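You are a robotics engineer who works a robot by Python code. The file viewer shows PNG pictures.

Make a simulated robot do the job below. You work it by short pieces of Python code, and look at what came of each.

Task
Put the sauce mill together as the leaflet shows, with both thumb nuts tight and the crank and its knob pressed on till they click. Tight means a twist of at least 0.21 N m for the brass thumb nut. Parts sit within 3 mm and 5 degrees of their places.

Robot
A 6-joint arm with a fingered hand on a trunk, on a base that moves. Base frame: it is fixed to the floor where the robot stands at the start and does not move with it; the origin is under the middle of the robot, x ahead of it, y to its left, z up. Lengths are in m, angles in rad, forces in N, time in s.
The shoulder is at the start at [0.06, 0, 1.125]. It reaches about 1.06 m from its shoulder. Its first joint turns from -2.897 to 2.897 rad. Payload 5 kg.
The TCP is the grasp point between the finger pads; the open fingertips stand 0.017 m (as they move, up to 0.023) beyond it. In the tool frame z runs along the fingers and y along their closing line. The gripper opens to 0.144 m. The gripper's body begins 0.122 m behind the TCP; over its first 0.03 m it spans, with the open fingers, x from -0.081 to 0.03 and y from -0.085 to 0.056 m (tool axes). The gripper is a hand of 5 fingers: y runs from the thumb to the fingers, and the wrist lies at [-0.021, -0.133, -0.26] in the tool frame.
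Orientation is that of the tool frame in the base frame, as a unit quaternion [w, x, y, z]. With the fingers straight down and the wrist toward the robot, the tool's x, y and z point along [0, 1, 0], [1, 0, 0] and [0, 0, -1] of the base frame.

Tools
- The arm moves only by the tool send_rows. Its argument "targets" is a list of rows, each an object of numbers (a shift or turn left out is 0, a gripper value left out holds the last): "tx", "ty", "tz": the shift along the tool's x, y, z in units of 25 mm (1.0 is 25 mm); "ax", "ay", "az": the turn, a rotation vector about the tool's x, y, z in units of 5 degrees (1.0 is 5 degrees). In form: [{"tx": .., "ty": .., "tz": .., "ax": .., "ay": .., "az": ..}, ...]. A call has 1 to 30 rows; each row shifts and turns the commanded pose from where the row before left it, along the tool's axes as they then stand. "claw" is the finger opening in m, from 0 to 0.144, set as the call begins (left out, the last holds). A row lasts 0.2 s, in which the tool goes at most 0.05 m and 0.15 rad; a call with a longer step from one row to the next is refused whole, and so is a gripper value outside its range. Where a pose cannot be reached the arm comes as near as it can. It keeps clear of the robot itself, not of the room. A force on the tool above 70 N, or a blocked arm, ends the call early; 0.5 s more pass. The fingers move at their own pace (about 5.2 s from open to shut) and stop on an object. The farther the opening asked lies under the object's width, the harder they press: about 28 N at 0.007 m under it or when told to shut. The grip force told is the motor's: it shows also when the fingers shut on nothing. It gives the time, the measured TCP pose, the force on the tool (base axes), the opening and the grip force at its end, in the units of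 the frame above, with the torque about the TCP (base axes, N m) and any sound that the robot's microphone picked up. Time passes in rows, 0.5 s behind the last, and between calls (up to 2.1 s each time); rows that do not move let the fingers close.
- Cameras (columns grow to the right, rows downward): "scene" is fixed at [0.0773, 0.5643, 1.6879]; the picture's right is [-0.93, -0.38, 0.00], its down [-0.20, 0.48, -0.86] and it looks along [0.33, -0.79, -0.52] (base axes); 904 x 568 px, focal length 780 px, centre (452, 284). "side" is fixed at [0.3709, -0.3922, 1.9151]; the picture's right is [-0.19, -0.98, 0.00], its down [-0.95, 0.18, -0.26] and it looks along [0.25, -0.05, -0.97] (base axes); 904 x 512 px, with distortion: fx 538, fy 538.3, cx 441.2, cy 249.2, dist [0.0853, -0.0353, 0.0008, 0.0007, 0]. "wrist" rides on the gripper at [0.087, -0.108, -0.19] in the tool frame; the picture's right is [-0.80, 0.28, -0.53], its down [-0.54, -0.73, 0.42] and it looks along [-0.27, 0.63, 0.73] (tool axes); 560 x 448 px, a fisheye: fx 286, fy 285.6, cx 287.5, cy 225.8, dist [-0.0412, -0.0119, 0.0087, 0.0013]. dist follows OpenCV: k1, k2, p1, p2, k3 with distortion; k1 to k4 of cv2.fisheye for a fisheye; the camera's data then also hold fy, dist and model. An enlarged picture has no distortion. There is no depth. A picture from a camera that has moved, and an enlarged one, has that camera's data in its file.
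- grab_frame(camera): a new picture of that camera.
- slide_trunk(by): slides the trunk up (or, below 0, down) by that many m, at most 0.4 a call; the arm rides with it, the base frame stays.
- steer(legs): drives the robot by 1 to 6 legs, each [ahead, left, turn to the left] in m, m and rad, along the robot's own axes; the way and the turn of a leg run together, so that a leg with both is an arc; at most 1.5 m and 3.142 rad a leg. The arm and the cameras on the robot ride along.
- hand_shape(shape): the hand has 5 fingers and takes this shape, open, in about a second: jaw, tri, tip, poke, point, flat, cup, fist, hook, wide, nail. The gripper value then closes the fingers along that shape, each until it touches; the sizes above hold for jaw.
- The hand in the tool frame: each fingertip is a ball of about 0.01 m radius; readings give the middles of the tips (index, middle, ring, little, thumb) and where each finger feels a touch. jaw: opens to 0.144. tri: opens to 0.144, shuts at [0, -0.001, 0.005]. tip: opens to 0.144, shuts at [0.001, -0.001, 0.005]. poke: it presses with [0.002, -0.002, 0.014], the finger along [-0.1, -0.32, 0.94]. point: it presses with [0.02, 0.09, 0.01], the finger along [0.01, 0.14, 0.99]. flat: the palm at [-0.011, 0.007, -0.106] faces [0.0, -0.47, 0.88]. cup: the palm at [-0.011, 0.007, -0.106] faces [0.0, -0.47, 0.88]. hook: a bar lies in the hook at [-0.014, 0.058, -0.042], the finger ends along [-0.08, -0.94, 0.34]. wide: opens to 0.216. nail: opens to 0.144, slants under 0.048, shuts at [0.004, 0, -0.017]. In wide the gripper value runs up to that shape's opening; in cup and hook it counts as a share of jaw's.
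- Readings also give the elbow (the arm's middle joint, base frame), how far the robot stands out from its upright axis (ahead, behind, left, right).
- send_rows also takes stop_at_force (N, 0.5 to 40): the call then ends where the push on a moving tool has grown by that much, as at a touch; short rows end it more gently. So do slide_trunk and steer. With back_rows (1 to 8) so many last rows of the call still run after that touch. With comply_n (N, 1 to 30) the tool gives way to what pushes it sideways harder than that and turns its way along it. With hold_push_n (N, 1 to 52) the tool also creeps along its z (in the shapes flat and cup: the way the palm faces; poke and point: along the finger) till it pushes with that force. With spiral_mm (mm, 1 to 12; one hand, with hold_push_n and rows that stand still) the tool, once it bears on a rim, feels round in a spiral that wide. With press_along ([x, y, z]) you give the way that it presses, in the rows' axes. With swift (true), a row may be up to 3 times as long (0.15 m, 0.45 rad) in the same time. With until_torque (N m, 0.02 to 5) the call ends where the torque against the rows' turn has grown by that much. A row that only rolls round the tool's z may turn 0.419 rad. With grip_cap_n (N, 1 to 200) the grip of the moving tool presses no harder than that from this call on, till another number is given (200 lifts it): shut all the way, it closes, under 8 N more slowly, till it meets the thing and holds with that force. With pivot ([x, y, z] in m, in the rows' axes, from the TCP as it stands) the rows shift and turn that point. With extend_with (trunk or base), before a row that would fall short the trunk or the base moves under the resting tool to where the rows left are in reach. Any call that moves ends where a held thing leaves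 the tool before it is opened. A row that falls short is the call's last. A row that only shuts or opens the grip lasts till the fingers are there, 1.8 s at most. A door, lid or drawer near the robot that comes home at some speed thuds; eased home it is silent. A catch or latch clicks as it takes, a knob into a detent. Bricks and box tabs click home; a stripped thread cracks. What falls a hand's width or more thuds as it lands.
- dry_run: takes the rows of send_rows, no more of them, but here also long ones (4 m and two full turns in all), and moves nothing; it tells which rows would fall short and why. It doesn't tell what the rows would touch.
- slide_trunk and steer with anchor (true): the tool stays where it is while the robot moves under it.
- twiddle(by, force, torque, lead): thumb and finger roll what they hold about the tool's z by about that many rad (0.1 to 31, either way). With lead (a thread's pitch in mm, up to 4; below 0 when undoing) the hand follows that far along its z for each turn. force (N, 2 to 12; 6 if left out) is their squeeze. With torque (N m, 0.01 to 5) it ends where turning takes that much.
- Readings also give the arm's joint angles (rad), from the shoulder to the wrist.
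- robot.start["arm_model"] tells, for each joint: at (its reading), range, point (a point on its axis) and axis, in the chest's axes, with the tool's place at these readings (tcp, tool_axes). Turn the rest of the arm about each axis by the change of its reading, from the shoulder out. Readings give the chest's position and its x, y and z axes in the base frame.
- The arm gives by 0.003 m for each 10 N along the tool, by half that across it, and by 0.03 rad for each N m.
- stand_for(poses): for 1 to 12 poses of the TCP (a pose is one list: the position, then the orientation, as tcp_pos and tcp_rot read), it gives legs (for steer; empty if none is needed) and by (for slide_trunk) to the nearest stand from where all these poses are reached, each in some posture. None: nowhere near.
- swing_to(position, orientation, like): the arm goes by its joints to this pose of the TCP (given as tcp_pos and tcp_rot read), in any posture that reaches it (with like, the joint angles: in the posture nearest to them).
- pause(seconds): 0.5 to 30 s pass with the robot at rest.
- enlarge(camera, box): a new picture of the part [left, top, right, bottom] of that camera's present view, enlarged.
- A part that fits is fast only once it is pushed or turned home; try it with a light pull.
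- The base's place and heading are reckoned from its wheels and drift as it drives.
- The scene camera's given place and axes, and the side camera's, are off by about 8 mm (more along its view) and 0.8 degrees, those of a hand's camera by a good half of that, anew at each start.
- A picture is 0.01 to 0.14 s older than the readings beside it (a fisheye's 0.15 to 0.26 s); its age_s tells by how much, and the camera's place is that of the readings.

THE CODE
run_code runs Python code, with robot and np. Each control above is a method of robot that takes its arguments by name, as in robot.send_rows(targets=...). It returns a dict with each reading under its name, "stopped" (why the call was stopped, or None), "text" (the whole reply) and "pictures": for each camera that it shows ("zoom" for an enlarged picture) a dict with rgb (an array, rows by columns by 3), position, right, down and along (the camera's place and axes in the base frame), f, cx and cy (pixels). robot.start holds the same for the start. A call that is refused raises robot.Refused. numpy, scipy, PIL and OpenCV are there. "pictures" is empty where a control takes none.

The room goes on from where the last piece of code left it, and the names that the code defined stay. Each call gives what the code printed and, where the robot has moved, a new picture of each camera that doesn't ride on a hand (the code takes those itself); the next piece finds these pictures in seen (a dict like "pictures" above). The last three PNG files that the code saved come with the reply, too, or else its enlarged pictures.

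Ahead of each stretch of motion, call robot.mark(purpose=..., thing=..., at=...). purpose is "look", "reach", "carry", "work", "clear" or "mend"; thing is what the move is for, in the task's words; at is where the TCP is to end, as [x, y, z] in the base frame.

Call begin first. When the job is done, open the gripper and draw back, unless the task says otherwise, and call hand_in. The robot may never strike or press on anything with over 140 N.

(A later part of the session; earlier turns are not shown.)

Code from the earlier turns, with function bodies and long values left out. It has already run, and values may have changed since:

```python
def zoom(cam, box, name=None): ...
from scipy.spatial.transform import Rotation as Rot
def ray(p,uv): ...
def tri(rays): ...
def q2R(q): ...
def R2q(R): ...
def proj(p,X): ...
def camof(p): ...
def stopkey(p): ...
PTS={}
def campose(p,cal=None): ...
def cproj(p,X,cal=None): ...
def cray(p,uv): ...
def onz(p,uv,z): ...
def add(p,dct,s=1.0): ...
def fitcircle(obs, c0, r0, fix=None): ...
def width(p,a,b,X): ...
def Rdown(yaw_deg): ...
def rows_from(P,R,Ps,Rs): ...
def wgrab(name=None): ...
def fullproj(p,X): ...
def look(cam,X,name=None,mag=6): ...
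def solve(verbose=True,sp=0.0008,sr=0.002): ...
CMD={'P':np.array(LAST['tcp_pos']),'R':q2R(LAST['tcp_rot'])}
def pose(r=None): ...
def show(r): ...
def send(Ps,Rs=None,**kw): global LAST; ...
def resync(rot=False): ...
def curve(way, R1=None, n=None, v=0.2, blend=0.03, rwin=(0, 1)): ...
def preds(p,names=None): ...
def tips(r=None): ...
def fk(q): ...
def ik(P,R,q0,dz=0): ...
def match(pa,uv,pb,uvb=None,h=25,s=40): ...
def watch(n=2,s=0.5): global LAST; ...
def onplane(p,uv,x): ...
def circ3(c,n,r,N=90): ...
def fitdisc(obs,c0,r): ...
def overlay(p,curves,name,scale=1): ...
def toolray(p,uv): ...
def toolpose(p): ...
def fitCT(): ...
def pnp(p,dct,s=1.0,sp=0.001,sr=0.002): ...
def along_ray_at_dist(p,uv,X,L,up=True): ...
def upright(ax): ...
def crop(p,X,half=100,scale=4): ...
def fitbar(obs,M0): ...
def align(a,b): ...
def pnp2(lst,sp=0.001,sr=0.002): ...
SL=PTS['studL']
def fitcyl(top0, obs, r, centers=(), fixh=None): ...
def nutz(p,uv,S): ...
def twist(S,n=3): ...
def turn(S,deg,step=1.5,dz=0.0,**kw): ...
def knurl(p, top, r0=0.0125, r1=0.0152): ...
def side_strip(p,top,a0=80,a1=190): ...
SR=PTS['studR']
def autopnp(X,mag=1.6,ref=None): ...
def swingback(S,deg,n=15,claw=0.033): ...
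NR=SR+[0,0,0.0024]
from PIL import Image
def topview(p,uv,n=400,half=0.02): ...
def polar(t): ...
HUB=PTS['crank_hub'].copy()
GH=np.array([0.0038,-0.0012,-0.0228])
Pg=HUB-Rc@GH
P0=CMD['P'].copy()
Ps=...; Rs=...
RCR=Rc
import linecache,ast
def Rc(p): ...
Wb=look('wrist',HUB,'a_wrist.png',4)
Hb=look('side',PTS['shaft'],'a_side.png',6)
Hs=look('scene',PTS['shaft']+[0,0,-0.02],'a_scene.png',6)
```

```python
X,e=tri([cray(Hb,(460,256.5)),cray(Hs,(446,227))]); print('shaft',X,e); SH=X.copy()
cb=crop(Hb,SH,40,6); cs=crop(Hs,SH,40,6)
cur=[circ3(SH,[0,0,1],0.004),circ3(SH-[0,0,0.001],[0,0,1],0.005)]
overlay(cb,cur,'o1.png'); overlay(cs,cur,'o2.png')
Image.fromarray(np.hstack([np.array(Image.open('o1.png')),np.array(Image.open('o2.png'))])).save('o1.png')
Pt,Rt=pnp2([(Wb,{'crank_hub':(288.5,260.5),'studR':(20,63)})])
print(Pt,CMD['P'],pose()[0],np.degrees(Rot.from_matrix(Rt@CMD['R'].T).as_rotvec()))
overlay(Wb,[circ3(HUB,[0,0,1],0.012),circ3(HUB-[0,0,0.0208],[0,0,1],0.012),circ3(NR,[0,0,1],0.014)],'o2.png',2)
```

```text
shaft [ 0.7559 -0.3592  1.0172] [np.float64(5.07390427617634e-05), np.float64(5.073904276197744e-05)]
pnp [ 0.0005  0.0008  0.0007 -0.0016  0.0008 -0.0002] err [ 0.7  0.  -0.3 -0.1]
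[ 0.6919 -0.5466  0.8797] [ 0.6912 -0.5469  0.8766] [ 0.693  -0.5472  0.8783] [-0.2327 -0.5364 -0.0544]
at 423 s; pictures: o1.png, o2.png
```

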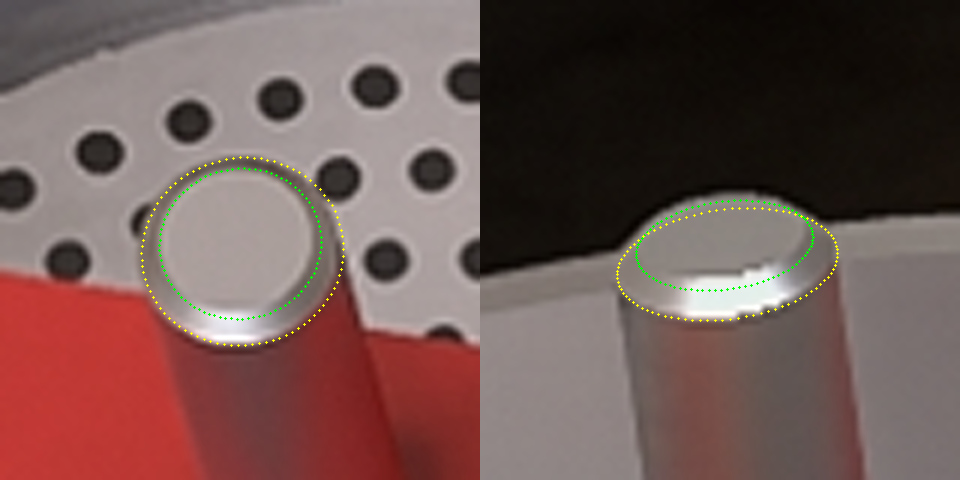

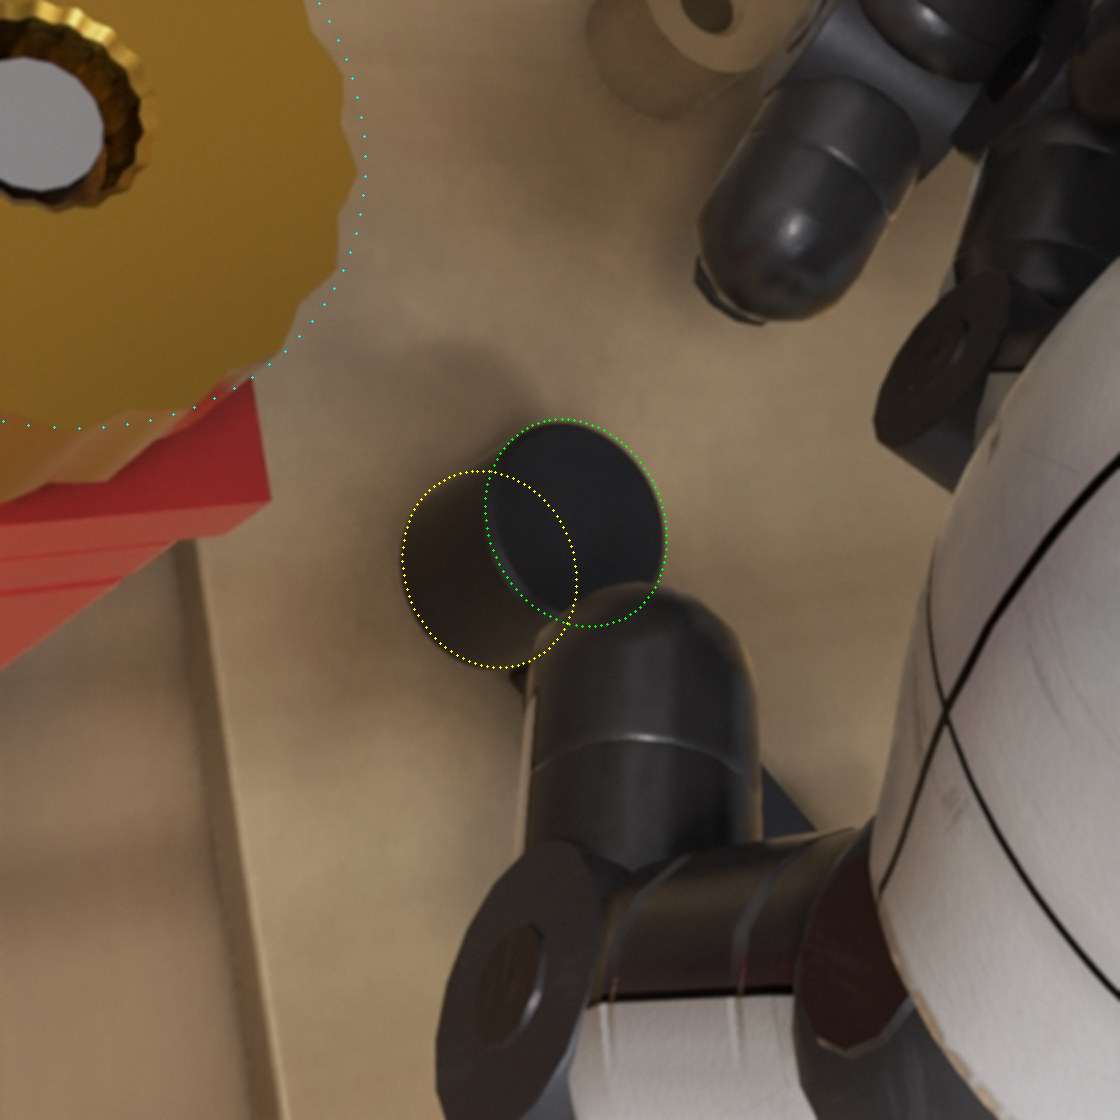

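```python
SH[2]=1.0176
CMD['P']=Pt.copy(); Pg=HUB-Rt@GH
robot.mark(purpose="reach",thing="crank",at=[float(x) for x in Pg])
Ps,Rs=curve([Pg],n=7)
r=send(Ps,Rs,stop_at_force=4)
Ha=look('scene',HUB+[0,0,0.05],'a_scene.png',4); Wb=look('wrist',HUB,'a_wrist.png',4)
overlay(Wb,[circ3(HUB,[0,0,1],0.012),circ3(HUB-[0,0,0.0208],[0,0,1],0.012)],'o2.png',2)
```

```text
t: 425.3 | tcp_pos: [0.6921, -0.5487, 0.8456] | tcp_rot: [0.003, 0.954, 0.3, 0.005] | ft_force: [-1.0, -1.3, 0.3] | moment: [0.01, -0.04, 0.0] | grip_width: 0.0376 | grip_force: 0.0 | shape: nail | fingertips: [[0.0028, 0.0298, -0.0159], [-0.0123, -0.0051, -0.067], [-0.0354, -0.0102, -0.0793], [-0.0519, -0.0117, -0.0886], [0.0023, -0.0294, -0.0174]] | joint angles: [0.442, 0.45, 0.0, 1.62, -0.761, 0.654, 0.784] | joints allow a turn about the tool's z of: [1.571, -0.175] | chest position: [0.0208, -0.2103, 0.9648]
  meas-cmd mm [ 0.7 -1.7 -1. ] rot deg [-0.16 -0.65 -0.09] stopped None
at 425 s; pictures: scene, side, a_scene.png, a_wrist.png, o2.png
```

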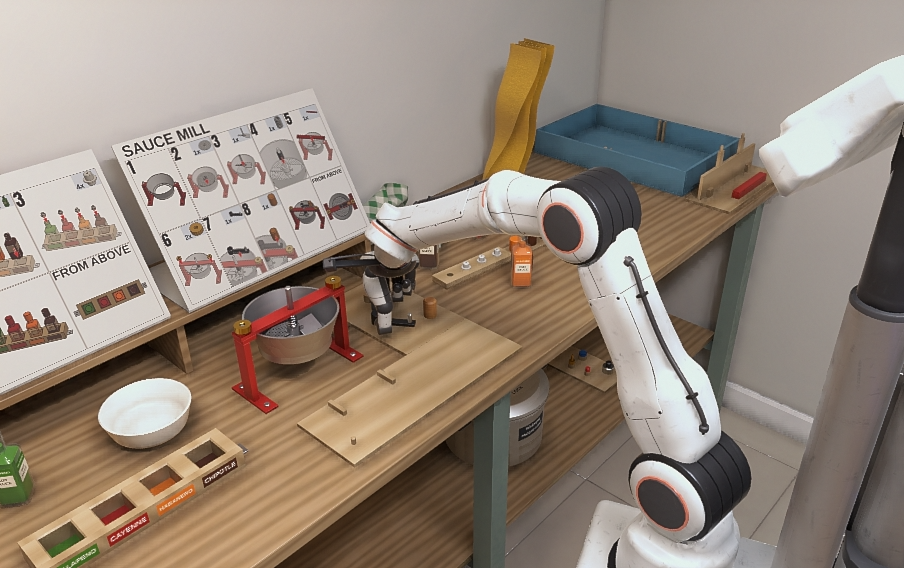

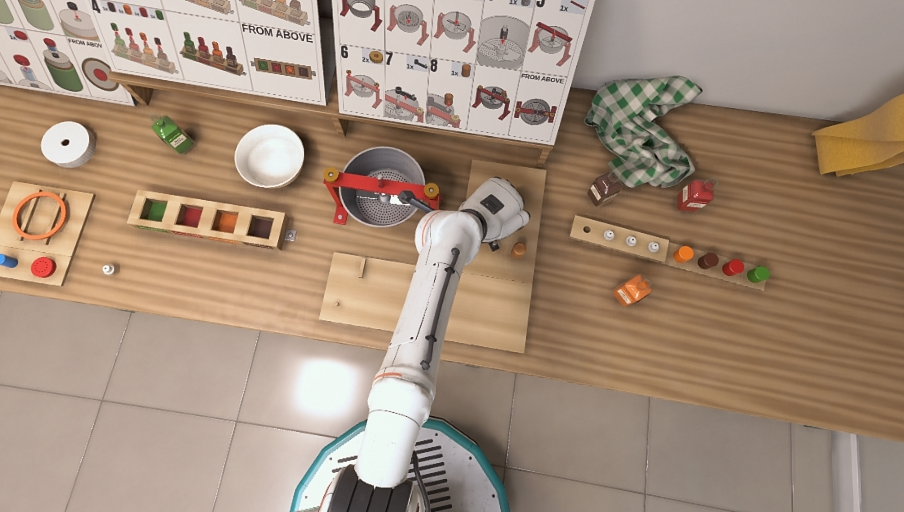

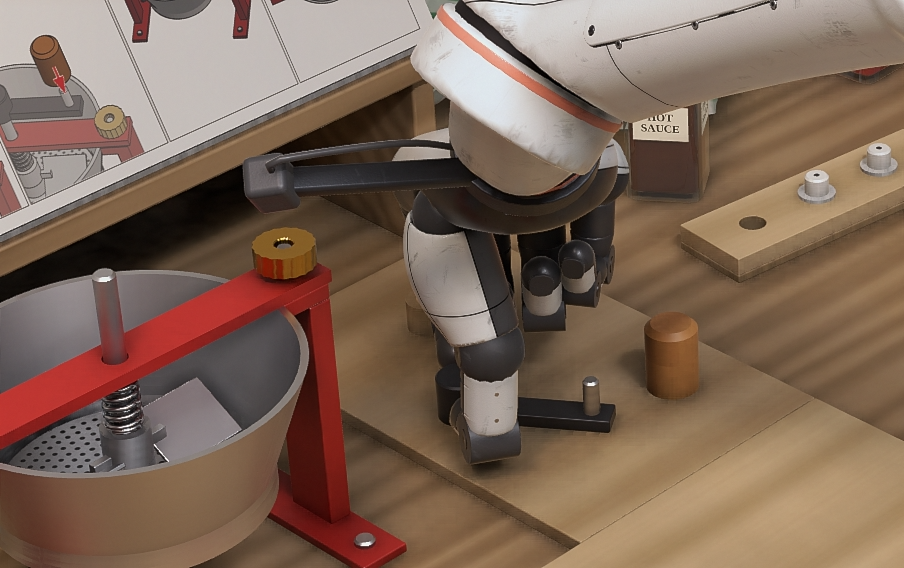

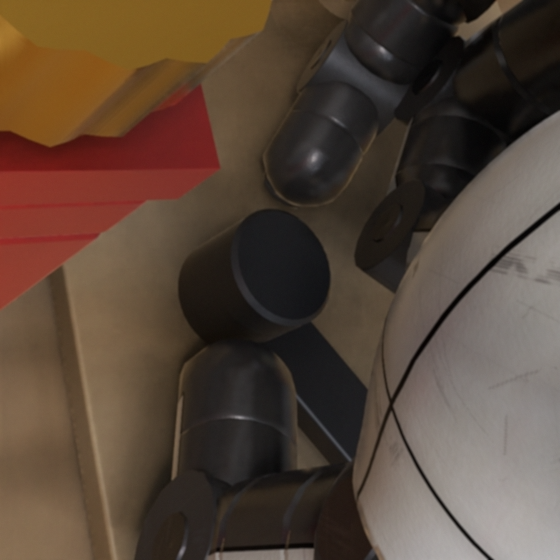

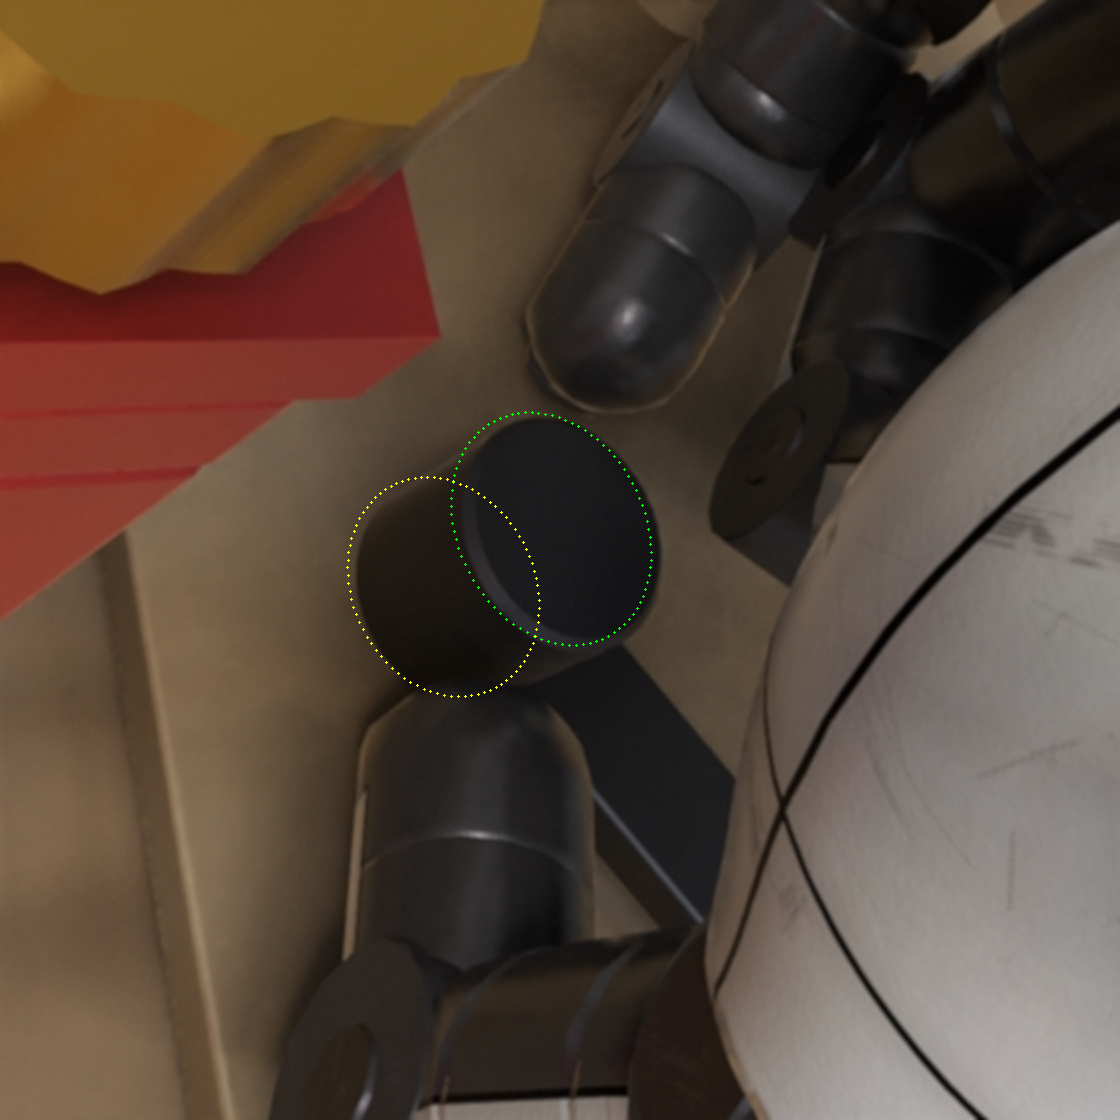

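```python
o,d=toolray(Wb,(280,266)); print(o+d*(-0.0228-o[2])/d[2])
Pt,Rt=pnp2([(Wb,{'crank_hub':(280,266)})]); print(Pt,Rt.T@(HUB-Pt))
P0=CMD['P'].copy()
robot.mark(purpose="reach",thing="crank",at=[float(x) for x in P0])
r=send([P0]*6,claw=0.0,grip_cap_n=14)
W0=look('wrist',HUB,'a_wrist0.png',4)
if r['grip_force']>8 and r['grip_width']>0.012:
    robot.mark(purpose="carry",thing="crank",at=[0.7569,-0.363,1.0])
    r=send([P0+[0,0,z] for z in (0.002,0.007,0.015,0.024,0.032,0.036)])
    P,R=pose(); Ha=look('scene',P+R@GH,'a_scene.png',6); Wb=look('wrist',P+R@GH,'a_wrist.png',4)
```

```text
[ 0.0046 -0.0028 -0.0228]
pnp [ 0.0006  0.0001 -0.0001  0.0002 -0.0004  0.0003] err [-0.1 -0.1]
[ 0.6917 -0.549   0.8463] [ 0.0047 -0.003  -0.023 ]
t: 427.7 | tcp_pos: [0.6921, -0.5486, 0.8456] | tcp_rot: [0.003, 0.954, 0.3, 0.005] | ft_force: [0.5, -0.4, -0.9] | mean force: [0.05, -0.15, 0.06] | moment: [-0.03, 0.0, 0.0] | grip_width: 0.0182 | grip_force: 13.9 | shape: nail | fingertips: [[0.003, 0.0167, -0.0164], [-0.0131, -0.0039, -0.0831], [-0.0364, -0.0067, -0.0913], [-0.0519, -0.0085, -0.0997], [0.0026, -0.0219, -0.0173]] | touch: [[0.0055, 0.0095, -0.0167], -, -, -, [0.0029, -0.0131, -0.0188]] | joint angles: [0.442, 0.449, 0.0, 1.62, -0.763, 0.654, 0.784] | joints allow a turn about the tool's z of: [1.571, -0.175] | chest position: [0.0208, -0.2103, 0.9648]
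  meas-cmd mm [ 0.7 -1.6 -1. ] rot deg [-0.16 -0.65 -0.09] stopped None
t: 429.3 | tcp_pos: [0.6901, -0.5472, 0.8786] | tcp_rot: [0.003, 0.954, 0.3, 0.005] | ft_force: [-1.0, -0.2, 0.0] | moment: [-0.01, 0.02, 0.02] | grip_width: 0.0182 | grip_force: 13.9 | shape: nail | fingertips: [[0.003, 0.0167, -0.0164], [-0.0131, -0.0039, -0.0831], [-0.0364, -0.0067, -0.0913], [-0.0519, -0.0085, -0.0997], [0.0026, -0.0219, -0.0173]] | touch: [[0.0057, 0.0096, -0.0174], -, -, -, [0.0038, -0.0128, -0.0178]] | joint angles: [0.44, 0.41, 0.0, 1.59, -0.726, 0.724, 0.7] | joints allow a turn about the tool's z of: [1.396, -0.349] | chest position: [0.0208, -0.2103, 0.9648]
  meas-cmd mm [-1.3 -0.2 -4. ] rot deg [-0.16 -0.65 -0.09] stopped None
at 429 s; pictures: scene, side, a_wrist0.png, a_scene.png, a_wrist.png
```

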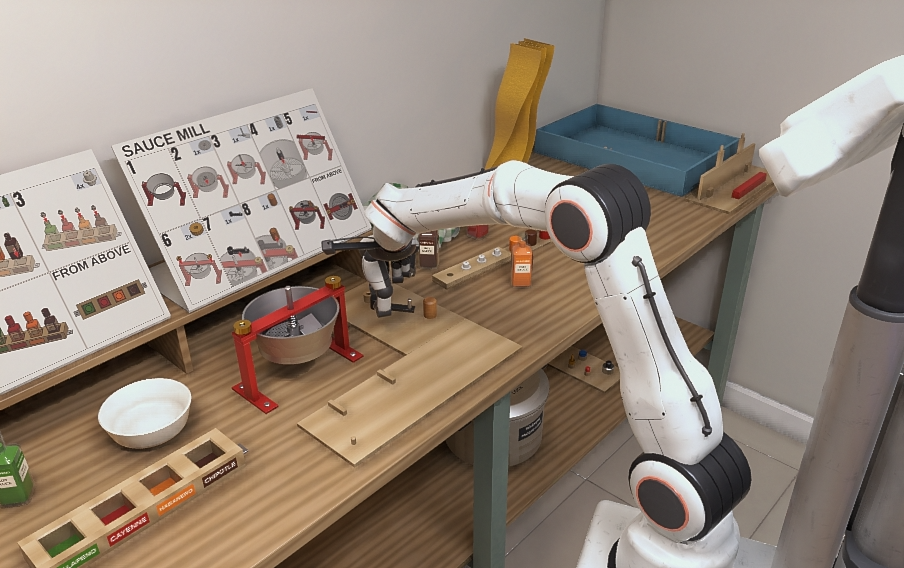

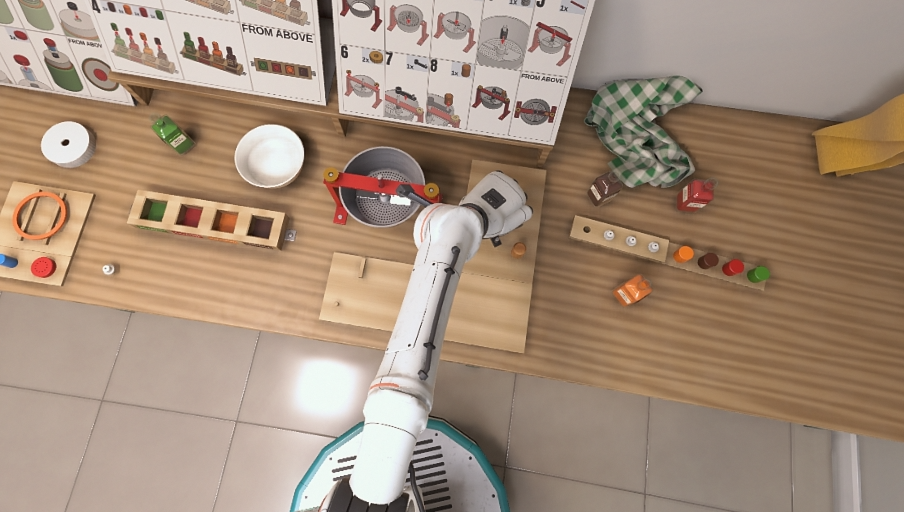

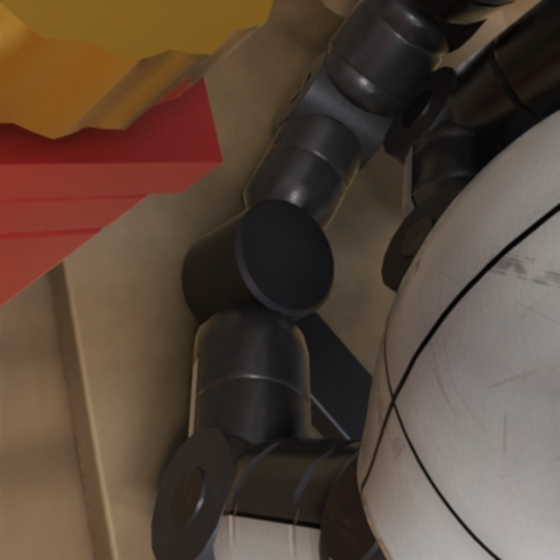

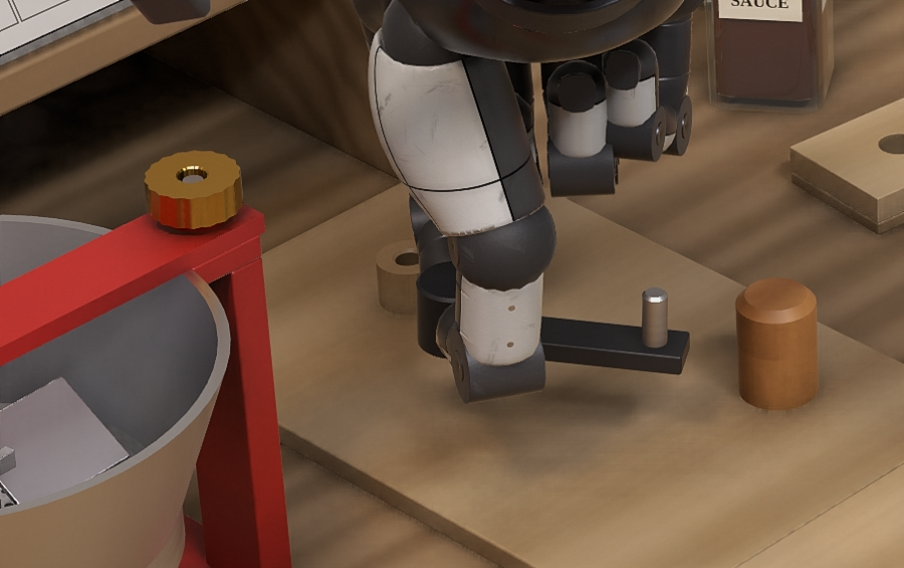

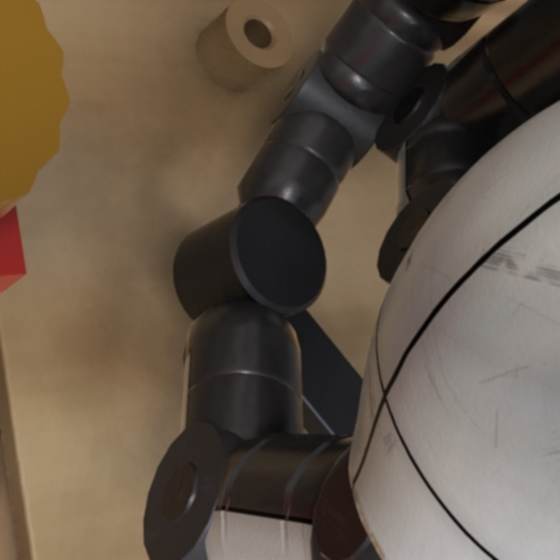

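```python
o,d=toolray(Wb,(279,254)); GH=o+d*(-0.0232-o[2])/d[2]; print(GH)
R1=Rdown(1.3)
# the hand stands about 0.6 deg off its commanded tilt; the crank was level at the grasp with that same offset
Pa=SH+[0,0,0.0208+0.008]-R1@GH
CMD['P']=pose()[0]+[0,0,0.001]
robot.mark(purpose="carry",thing="crank",at=[float(x) for x in Pa-[0,0,0.022]])
Ps,Rs=curve([np.r_[CMD['P'][:2],Pa[2]+0.012],Pa+[0,0,0.012],Pa],R1,n=20,blend=[0.05,0.012],rwin=(0.1,0.85))
r=send(Ps,Rs)
P,R=pose(); Ha=look('scene',P+R@GH+[-0.01,-0.02,-0.01],'a_scene.png',6); Wb=look('wrist',P+R@GH+[0,0,-0.01],'a_wrist.png',4); Hb=look('side',P+[-0.01,-0.03,0],'a_side.png',6)
```

```text
[ 0.0037 -0.0006 -0.0232]
t: 433.7 | tcp_pos: [0.7562, -0.363, 1.0249] | tcp_rot: [0.005, 0.698, 0.716, 0.003] | ft_force: [0.7, -0.4, 0.1] | moment: [0.01, -0.02, -0.03] | grip_width: 0.0182 | grip_force: 14.4 | shape: nail | fingertips: [[0.003, 0.0167, -0.0164], [-0.0131, -0.0039, -0.0831], [-0.0364, -0.0067, -0.0913], [-0.0519, -0.0085, -0.0997], [0.0026, -0.0219, -0.0173]] | touch: [[0.0049, 0.0118, -0.0169], -, -, -, [0.003, -0.013, -0.0178]] | joint angles: [0.321, 0.342, 0.0, 1.325, 0.0, 1.009, -0.723] | joints allow a turn about the tool's z of: [1.92, -1.047] | chest position: [0.0209, -0.21, 0.9648]
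  meas-cmd mm [-0.4 -0.1  1.7] rot deg [-0.15 -0.65  0.16] stopped None
at 434 s; pictures: scene, side, a_scene.png, a_wrist.png, a_side.png
```

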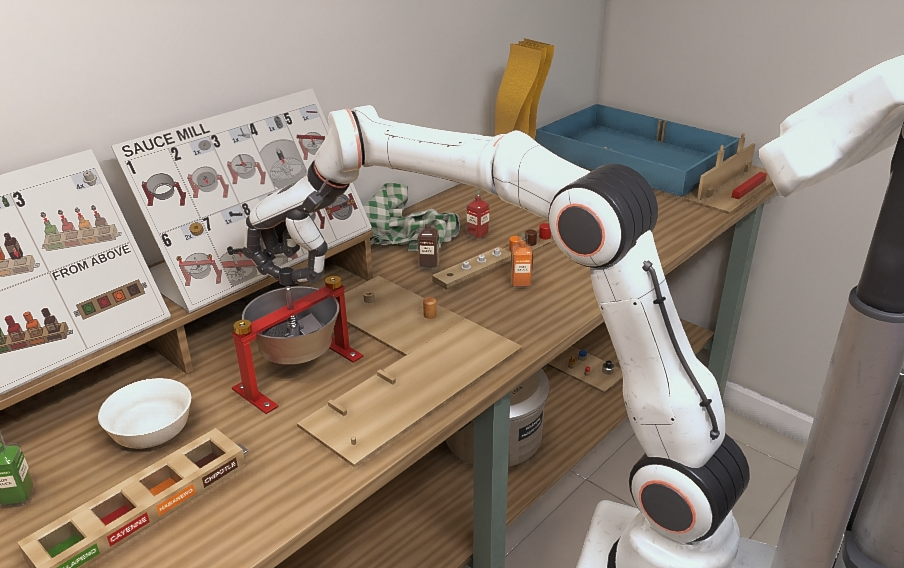

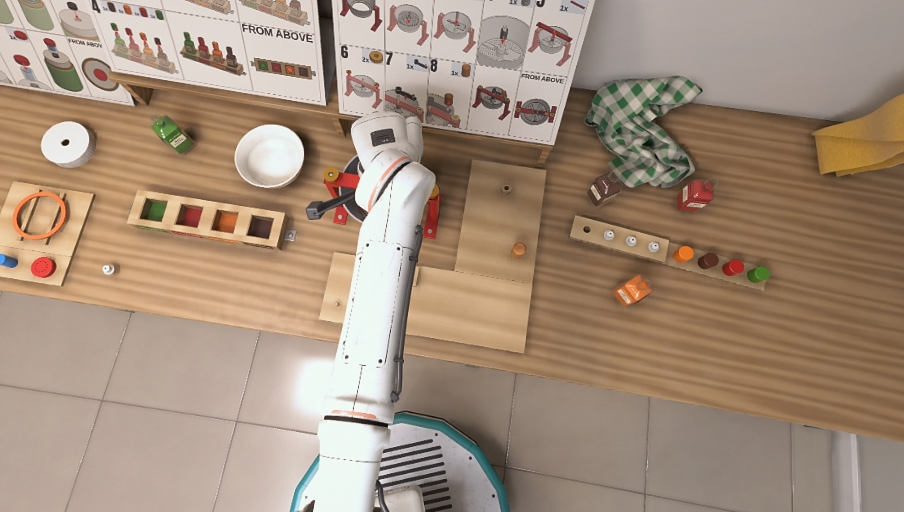

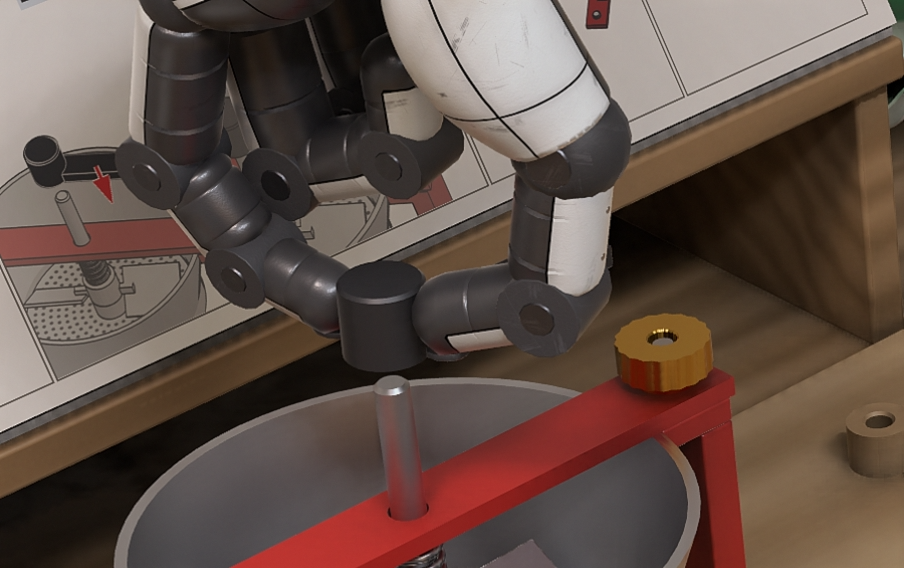

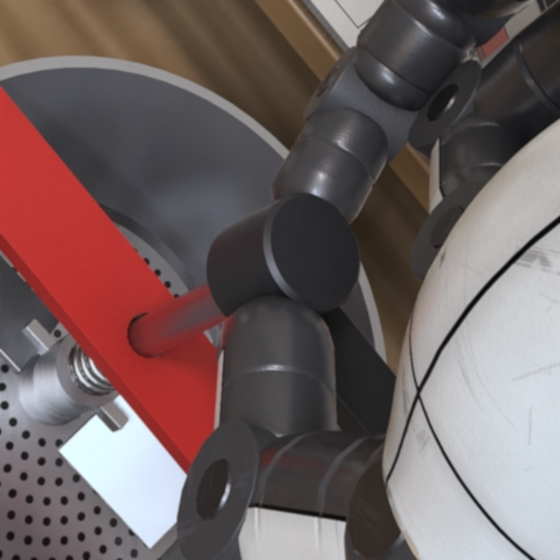

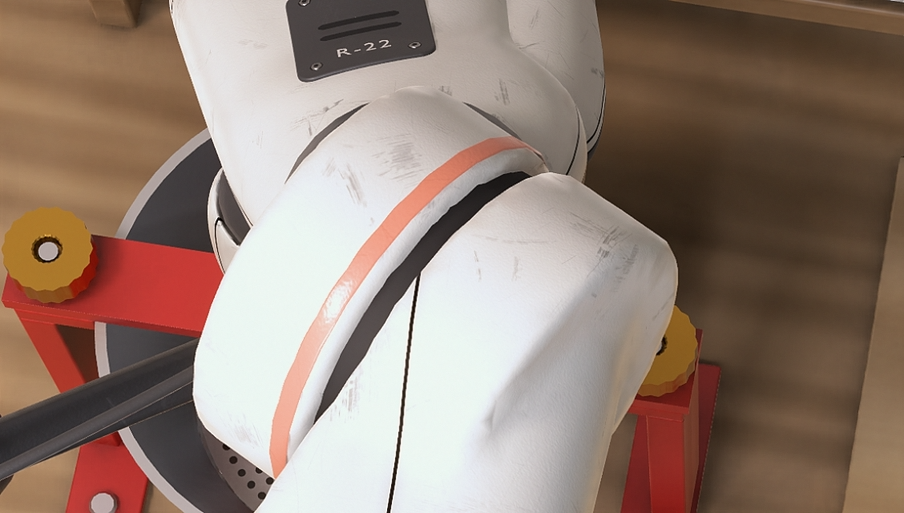

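```python
WL=look('wrist',SL,'a_wristL.png',6); print(cproj(WL,SL))
BH=np.r_[(SL[:2]+SR[:2])/2,0.9768]
P,R=pose(); HT=P+R@GH
cur=[circ3(HT-[0,0,0.0008],[0,0,1],0.012),circ3(HT-[0,0,0.0208],[0,0,1],0.012),circ3(BH,[0,0,1],0.0058),circ3(SH-[0,0,0.01],[0,0,1],0.005),circ3(np.r_[BH[:2],0.9705],[0,0,1],0.0807,300)]
overlay(Wb,cur,'o2.png',2); overlay(crop(Ha,HT-[0,0,0.02],110,4),cur,'o1.png'); print(HT)
```

```text
[311.6863 294.8557]
[ 0.7552 -0.3592  1.0481]
at 434 s; pictures: a_wristL.png, o2.png, o1.png
```

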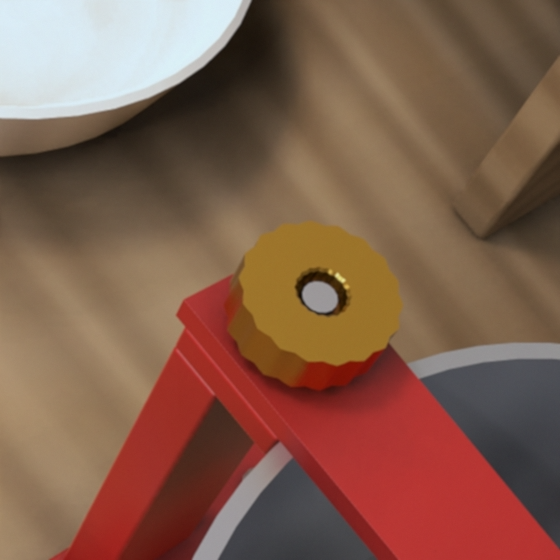

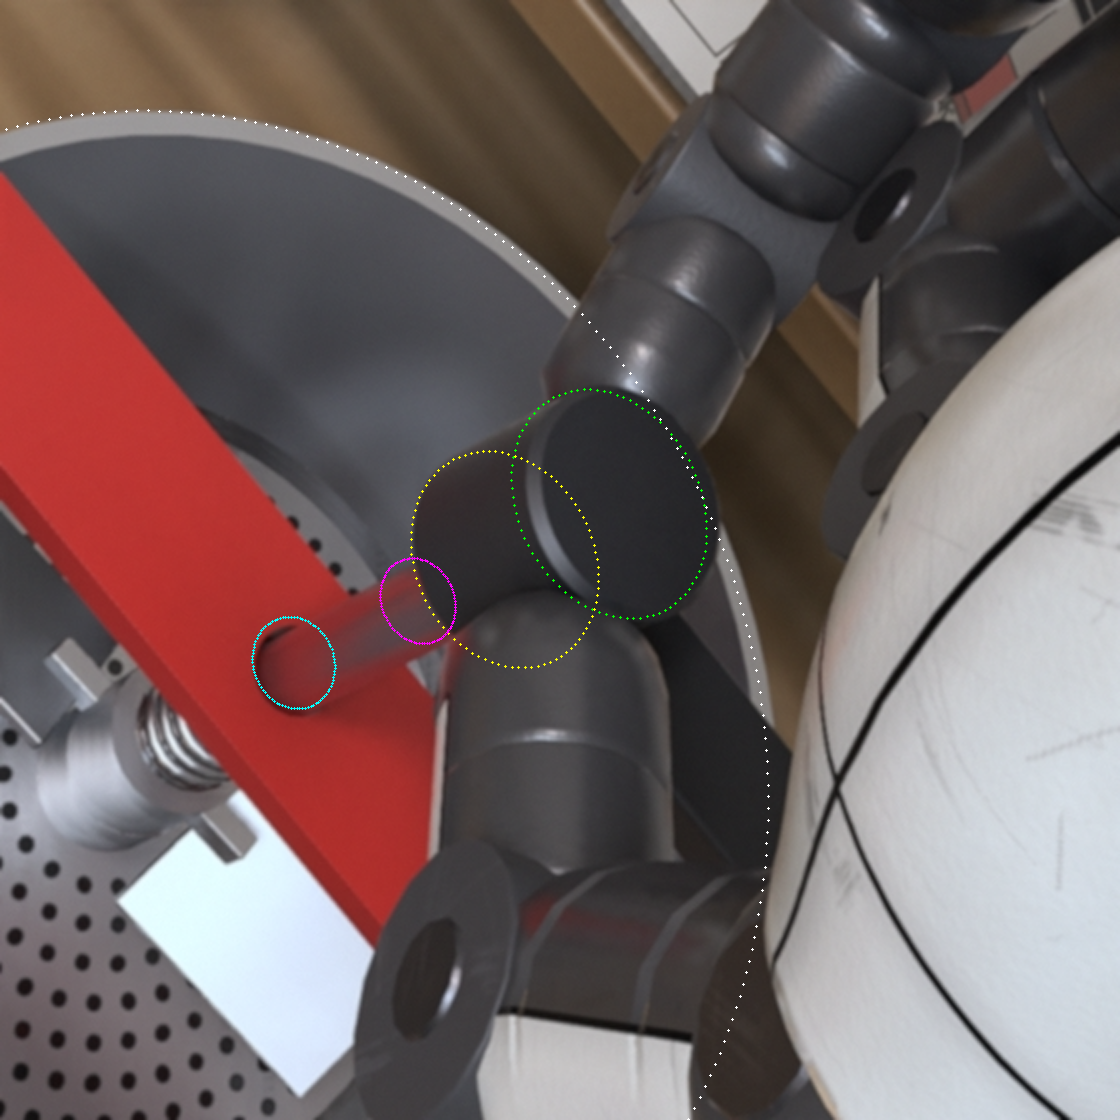

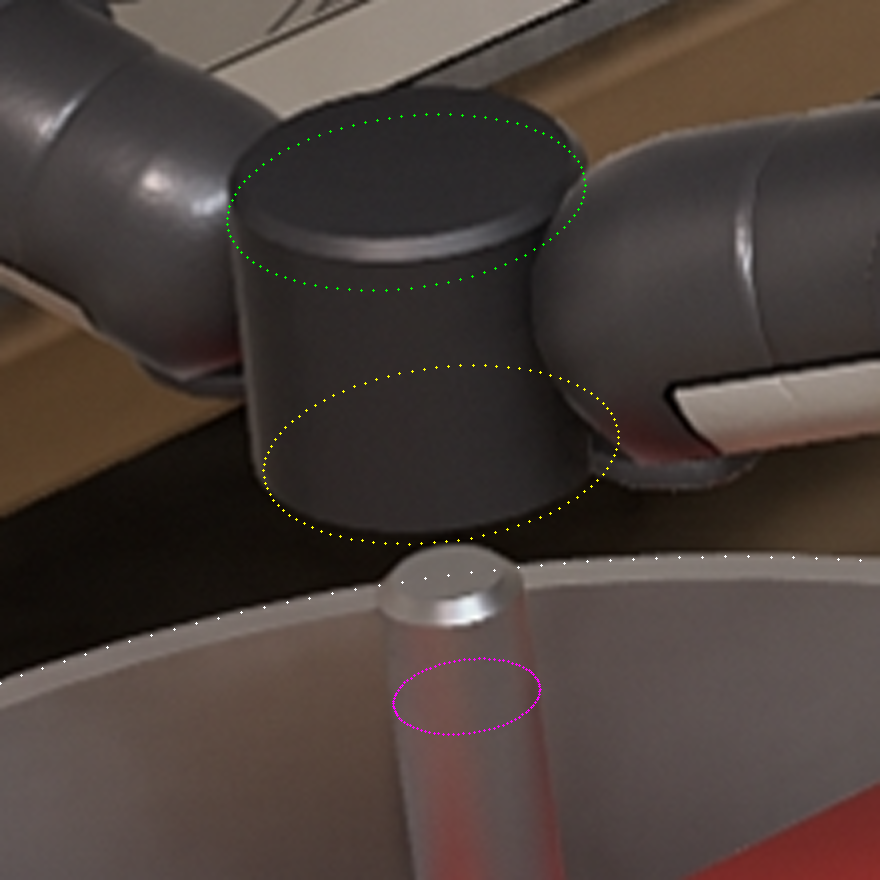

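```python
Pt,Rt=pnp2([(WL,{'studL':(319.5,297)}),(Wb,{tuple(BH):(147,335)})]); print(Pt,pose()[0])
def enh(p,g=0.5):
    q=dict(p); q['rgb']=(255*np.clip((p['rgb'].astype(float)-10)/110,0,1)**0.8).astype(np.uint8); return q
cw=enh(crop(Wb,HT+[0,-0.008,-0.012],125,4)); cs=enh(crop(Ha,HT-[0,0,0.015],110,4))
c0=enh(crop(W0,HUB+RCR@np.array([-0.008,0,0.012]),125,4))
Image.fromarray(cw['rgb']).save('o1.png'); Image.fromarray(c0['rgb']).save('o2.png'); Image.fromarray(cs['rgb']).save('o3.png')
```

```text
pnp [-0.0002  0.0008  0.0004 -0.0015  0.0004  0.0041] err [-1.8  0.9  2.4 -1.4]
[ 0.756  -0.3626  1.0262] [ 0.7562 -0.363   1.0249]
at 434 s; pictures: o1.png, o2.png, o3.png
```

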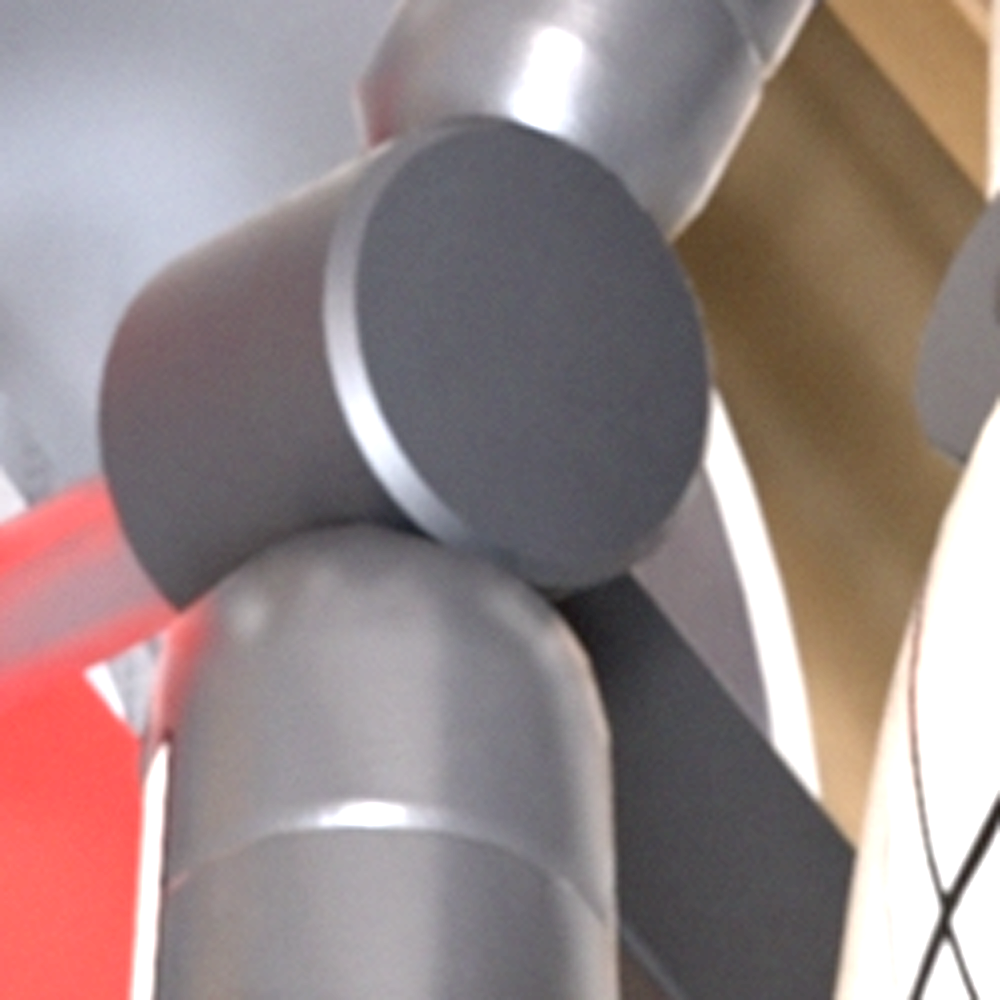

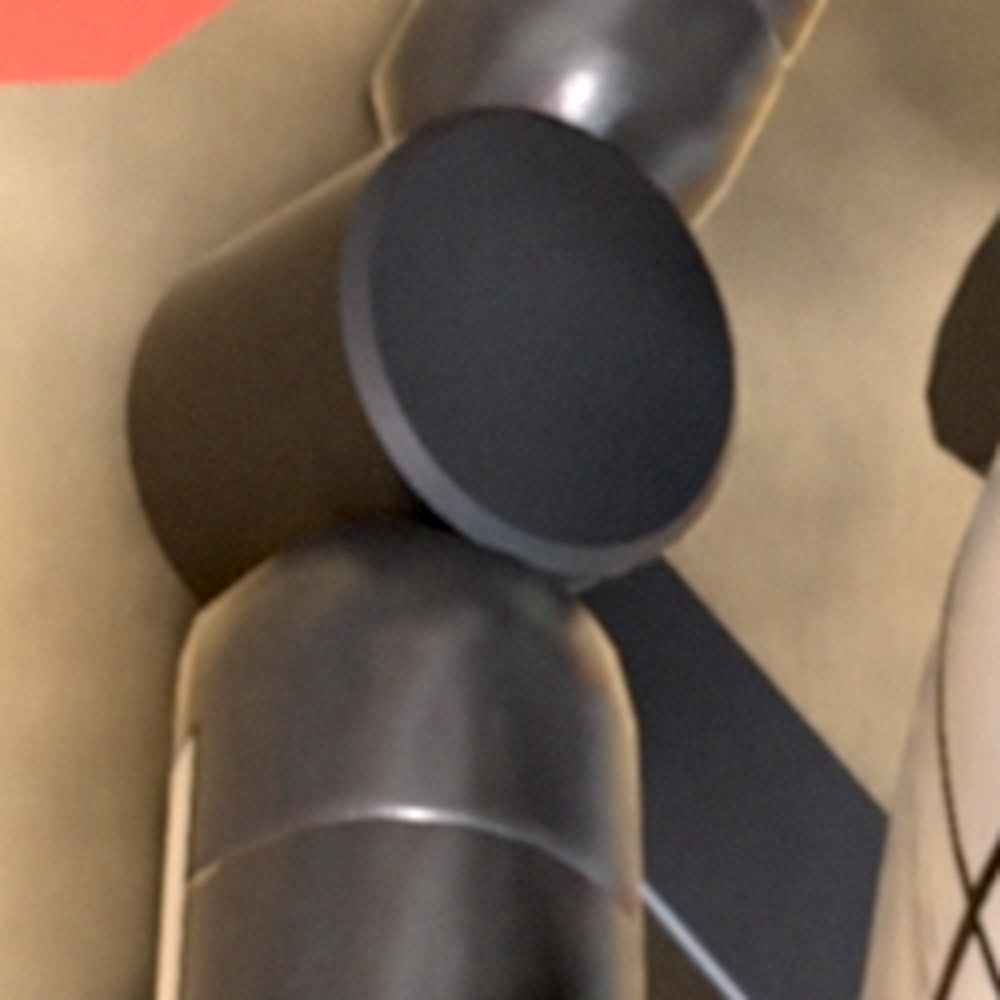

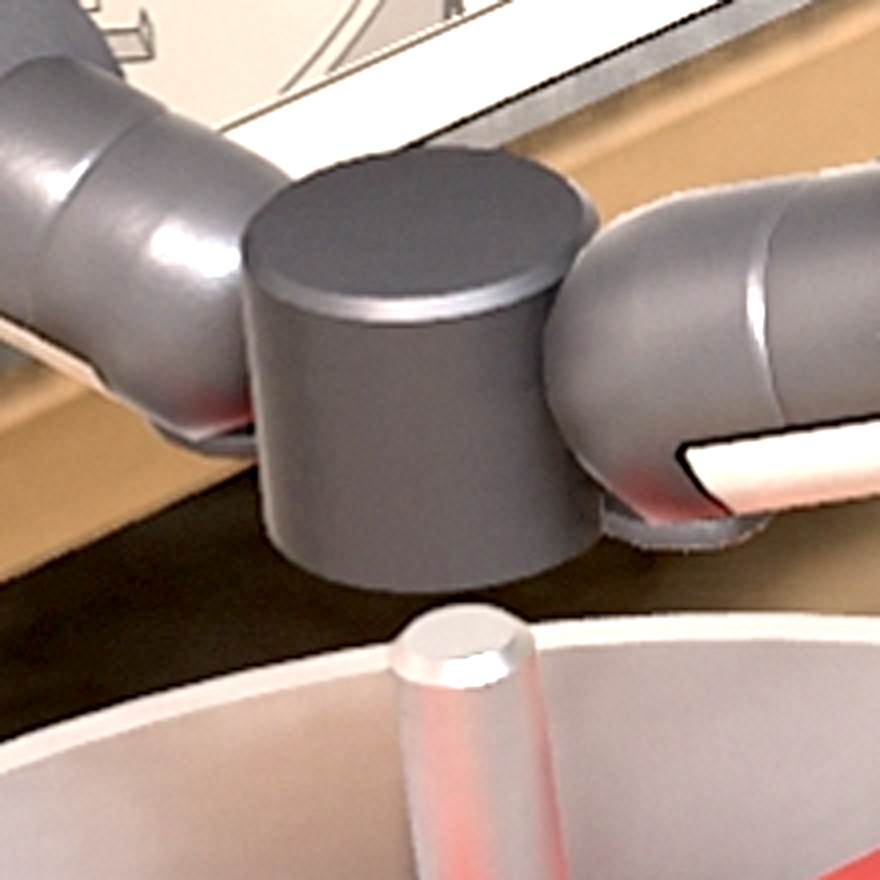

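```python
obs=[(cw,0,[(324,300),(335,380),(365,460),(410,518),(335,232),(375,165),(560,590),(650,555)]),
     (cw,1,[(100,420),(108,490),(135,555),(176,606),(110,350),(140,290)]),
     (cs,0,[(400,324),(320,317),(480,314),(540,295),(270,294),(241,255),(600,225)]),
     (cs,1,[(410,593),(340,584),(290,559),(500,584),(560,564),(595,542)])]
ct,nn,hh=fitcyl(HT,obs,0.012,fixh=0.0198)
ct2,nn2,hh2=fitcyl(HT,obs,0.012)
print('bottom',ct-nn*hh,ct2-nn2*hh2,'in tool',Rt.T@(ct-Pt))
o0=[(c0,0,[(340,300),(352,375),(385,450),(435,510),(350,220),(385,152),(580,572),(670,542)]),(c0,1,[(128,410),(138,490),(165,555),(198,600),(138,340),(165,295)])]
c00,n00,h00=fitcyl(HUB,o0,0.012,fixh=0.0198)
fitcyl(HT,obs[:2],0.012,fixh=0.0198); fitcyl(HT,obs[2:],0.012,fixh=0.0198)
# arm edge, as an angle in the picture
for c_,pts in ((c0,[(664,556),(886,818)]),(cw,[(633,571),(853,848)])):
    X=[]
    for uv in pts:
        o,d=toolray(c_,uv); X.append(o+d*(-0.0094-o[2])/d[2])
    print(X,np.degrees(np.arctan2(*(X[1]-X[0])[1::-1])))
```

```text
cyl [ 0.7549 -0.3591  1.0485] tilt [ 0.2767 -4.4367] h 0.019883337789515548 res [ 0.1 -0.   0.  -0.2  0.2  0.2 -0.2  0.1 -0.1  0.  -0.1 -0.3 -0.1  0.  -0.1 -0.1 -0.1 -0.1 -0.4 -0.1  0.2  0.3  0.2 -0.1  0.3  0.2  0.1  0.3]
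cyl [ 0.7546 -0.3588  1.0494] tilt [-1.5245 -2.5499] h 0.020851788925500575 res [ 0.  -0.1 -0.1 -0.2  0.1  0.1 -0.1  0.   0.   0.1  0.  -0.2  0.   0.1  0.1  0.1  0.   0.1 -0.1 -0.2  0.1  0.   0.  -0.2  0.   0.   0.1]
bottom [ 0.7548 -0.3576  1.0287] [ 0.7552 -0.3579  1.0286] in tool [ 0.0034 -0.0007 -0.0223]
cyl [ 0.6938 -0.5452  0.8705] tilt [-0.5672 -1.9318] h 0.01980197659484247 res [-0.1  0.   0.1  0.  -0.1  0.1 -0.1  0.  -0.1 -0.   0.   0.   0.1 -0.   0. ]
cyl [ 0.7539 -0.3581  1.0505] tilt [ 0.1074 -3.5949] h 0.01980317706451492 res [ 0.  -0.   0.1 -0.   0.  -0.1 -0.1  0.1  0.   0.1  0.1 -0.1 -0.  -0.   0. ]
cyl [ 0.7468 -0.3484  1.056 ] tilt [ 0.3461 -5.1245] h 0.019822478387469894 res [ 0.1  0.1 -0.1 -0.1 -0.2 -0.  -0.1  0.2  0.1 -0.2  0.2  0.  -0.2  0.1]
[array([-0.0138,  0.0007, -0.0094]), array([-0.0313, -0.006 , -0.0094])] -159.20496122640776
[array([-0.0137,  0.0001, -0.0094]), array([-0.0314, -0.0074, -0.0094])] -156.91694983320502
at 434 s; pictures: none, as the robot has not moved
```

```python
B=np.array([0.755,-0.3577,1.0287]); n_=np.array([-0.005,-0.055,1]); n_/=np.linalg.norm(n_)
Q=(Rot.from_euler('z',-1,degrees=True)*Rot.from_rotvec(np.cross(n_,[0,0,1]))).as_matrix()
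CMD['P']=Pt.copy(); off=Q@(Pt-B); R1=Q@CMD['R']; OFFC=off
Pz=lambda z: SH+[0,0,z]+off
robot.mark(purpose="carry",thing="crank",at=[float(x) for x in Pz(-0.015)])
Ps,Rs=curve([Pz(0.003)],R1,n=4)
for z in np.arange(0.0015,-0.0166,-0.0015): Ps.append(Pz(z)); Rs.append(R1)
r=send(Ps,Rs,stop_at_force=4)
P,R=pose(); print('depth by reading',(Pz(0)-P)[2])
Ha=look('scene',SH+[-0.01,-0.02,0.0],'a_scene.png',6); Wb=look('wrist',P+R@GH+[0,0,-0.01],'a_wrist.png',4)
```

```text
t: 437.8 | tcp_pos: [0.7577, -0.3656, 0.9995] | tcp_rot: [0.022, 0.704, 0.71, -0.019] | ft_force: [-0.2, -0.7, -0.8] | moment: [0.03, -0.01, 0.01] | grip_width: 0.0179 | grip_force: 13.8 | shape: nail | fingertips: [[0.003, 0.0167, -0.0164], [-0.0111, -0.0033, -0.0833], [-0.0362, -0.0061, -0.0927], [-0.0533, -0.0083, -0.1021], [0.0028, -0.0205, -0.0183]] | touch: [[0.0058, 0.0107, -0.0181], -, -, -, [0.0033, -0.0132, -0.018]] | joint angles: [0.295, 0.34, 0.0, 1.386, -0.049, 0.913, -0.653] | joints allow a turn about the tool's z of: [1.92, -1.047] | chest position: [0.0209, -0.21, 0.9648] | heard: snap | stopped in row 17: the force on the tool changed by as much as was asked; the commanded pose now lies on the row's line, as far along as the tool got
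  meas-cmd mm [ 0.9 -1.3  0.7] rot deg [-0.18 -0.59  0.2 ] stopped stopped in row 17: the force on the tool changed by as much as was asked; the commanded pose now lies on the row's line, as far along as the tool got
depth by reading 0.01582773771604118
at 438 s; pictures: scene, side, a_scene.png, a_wrist.png
```

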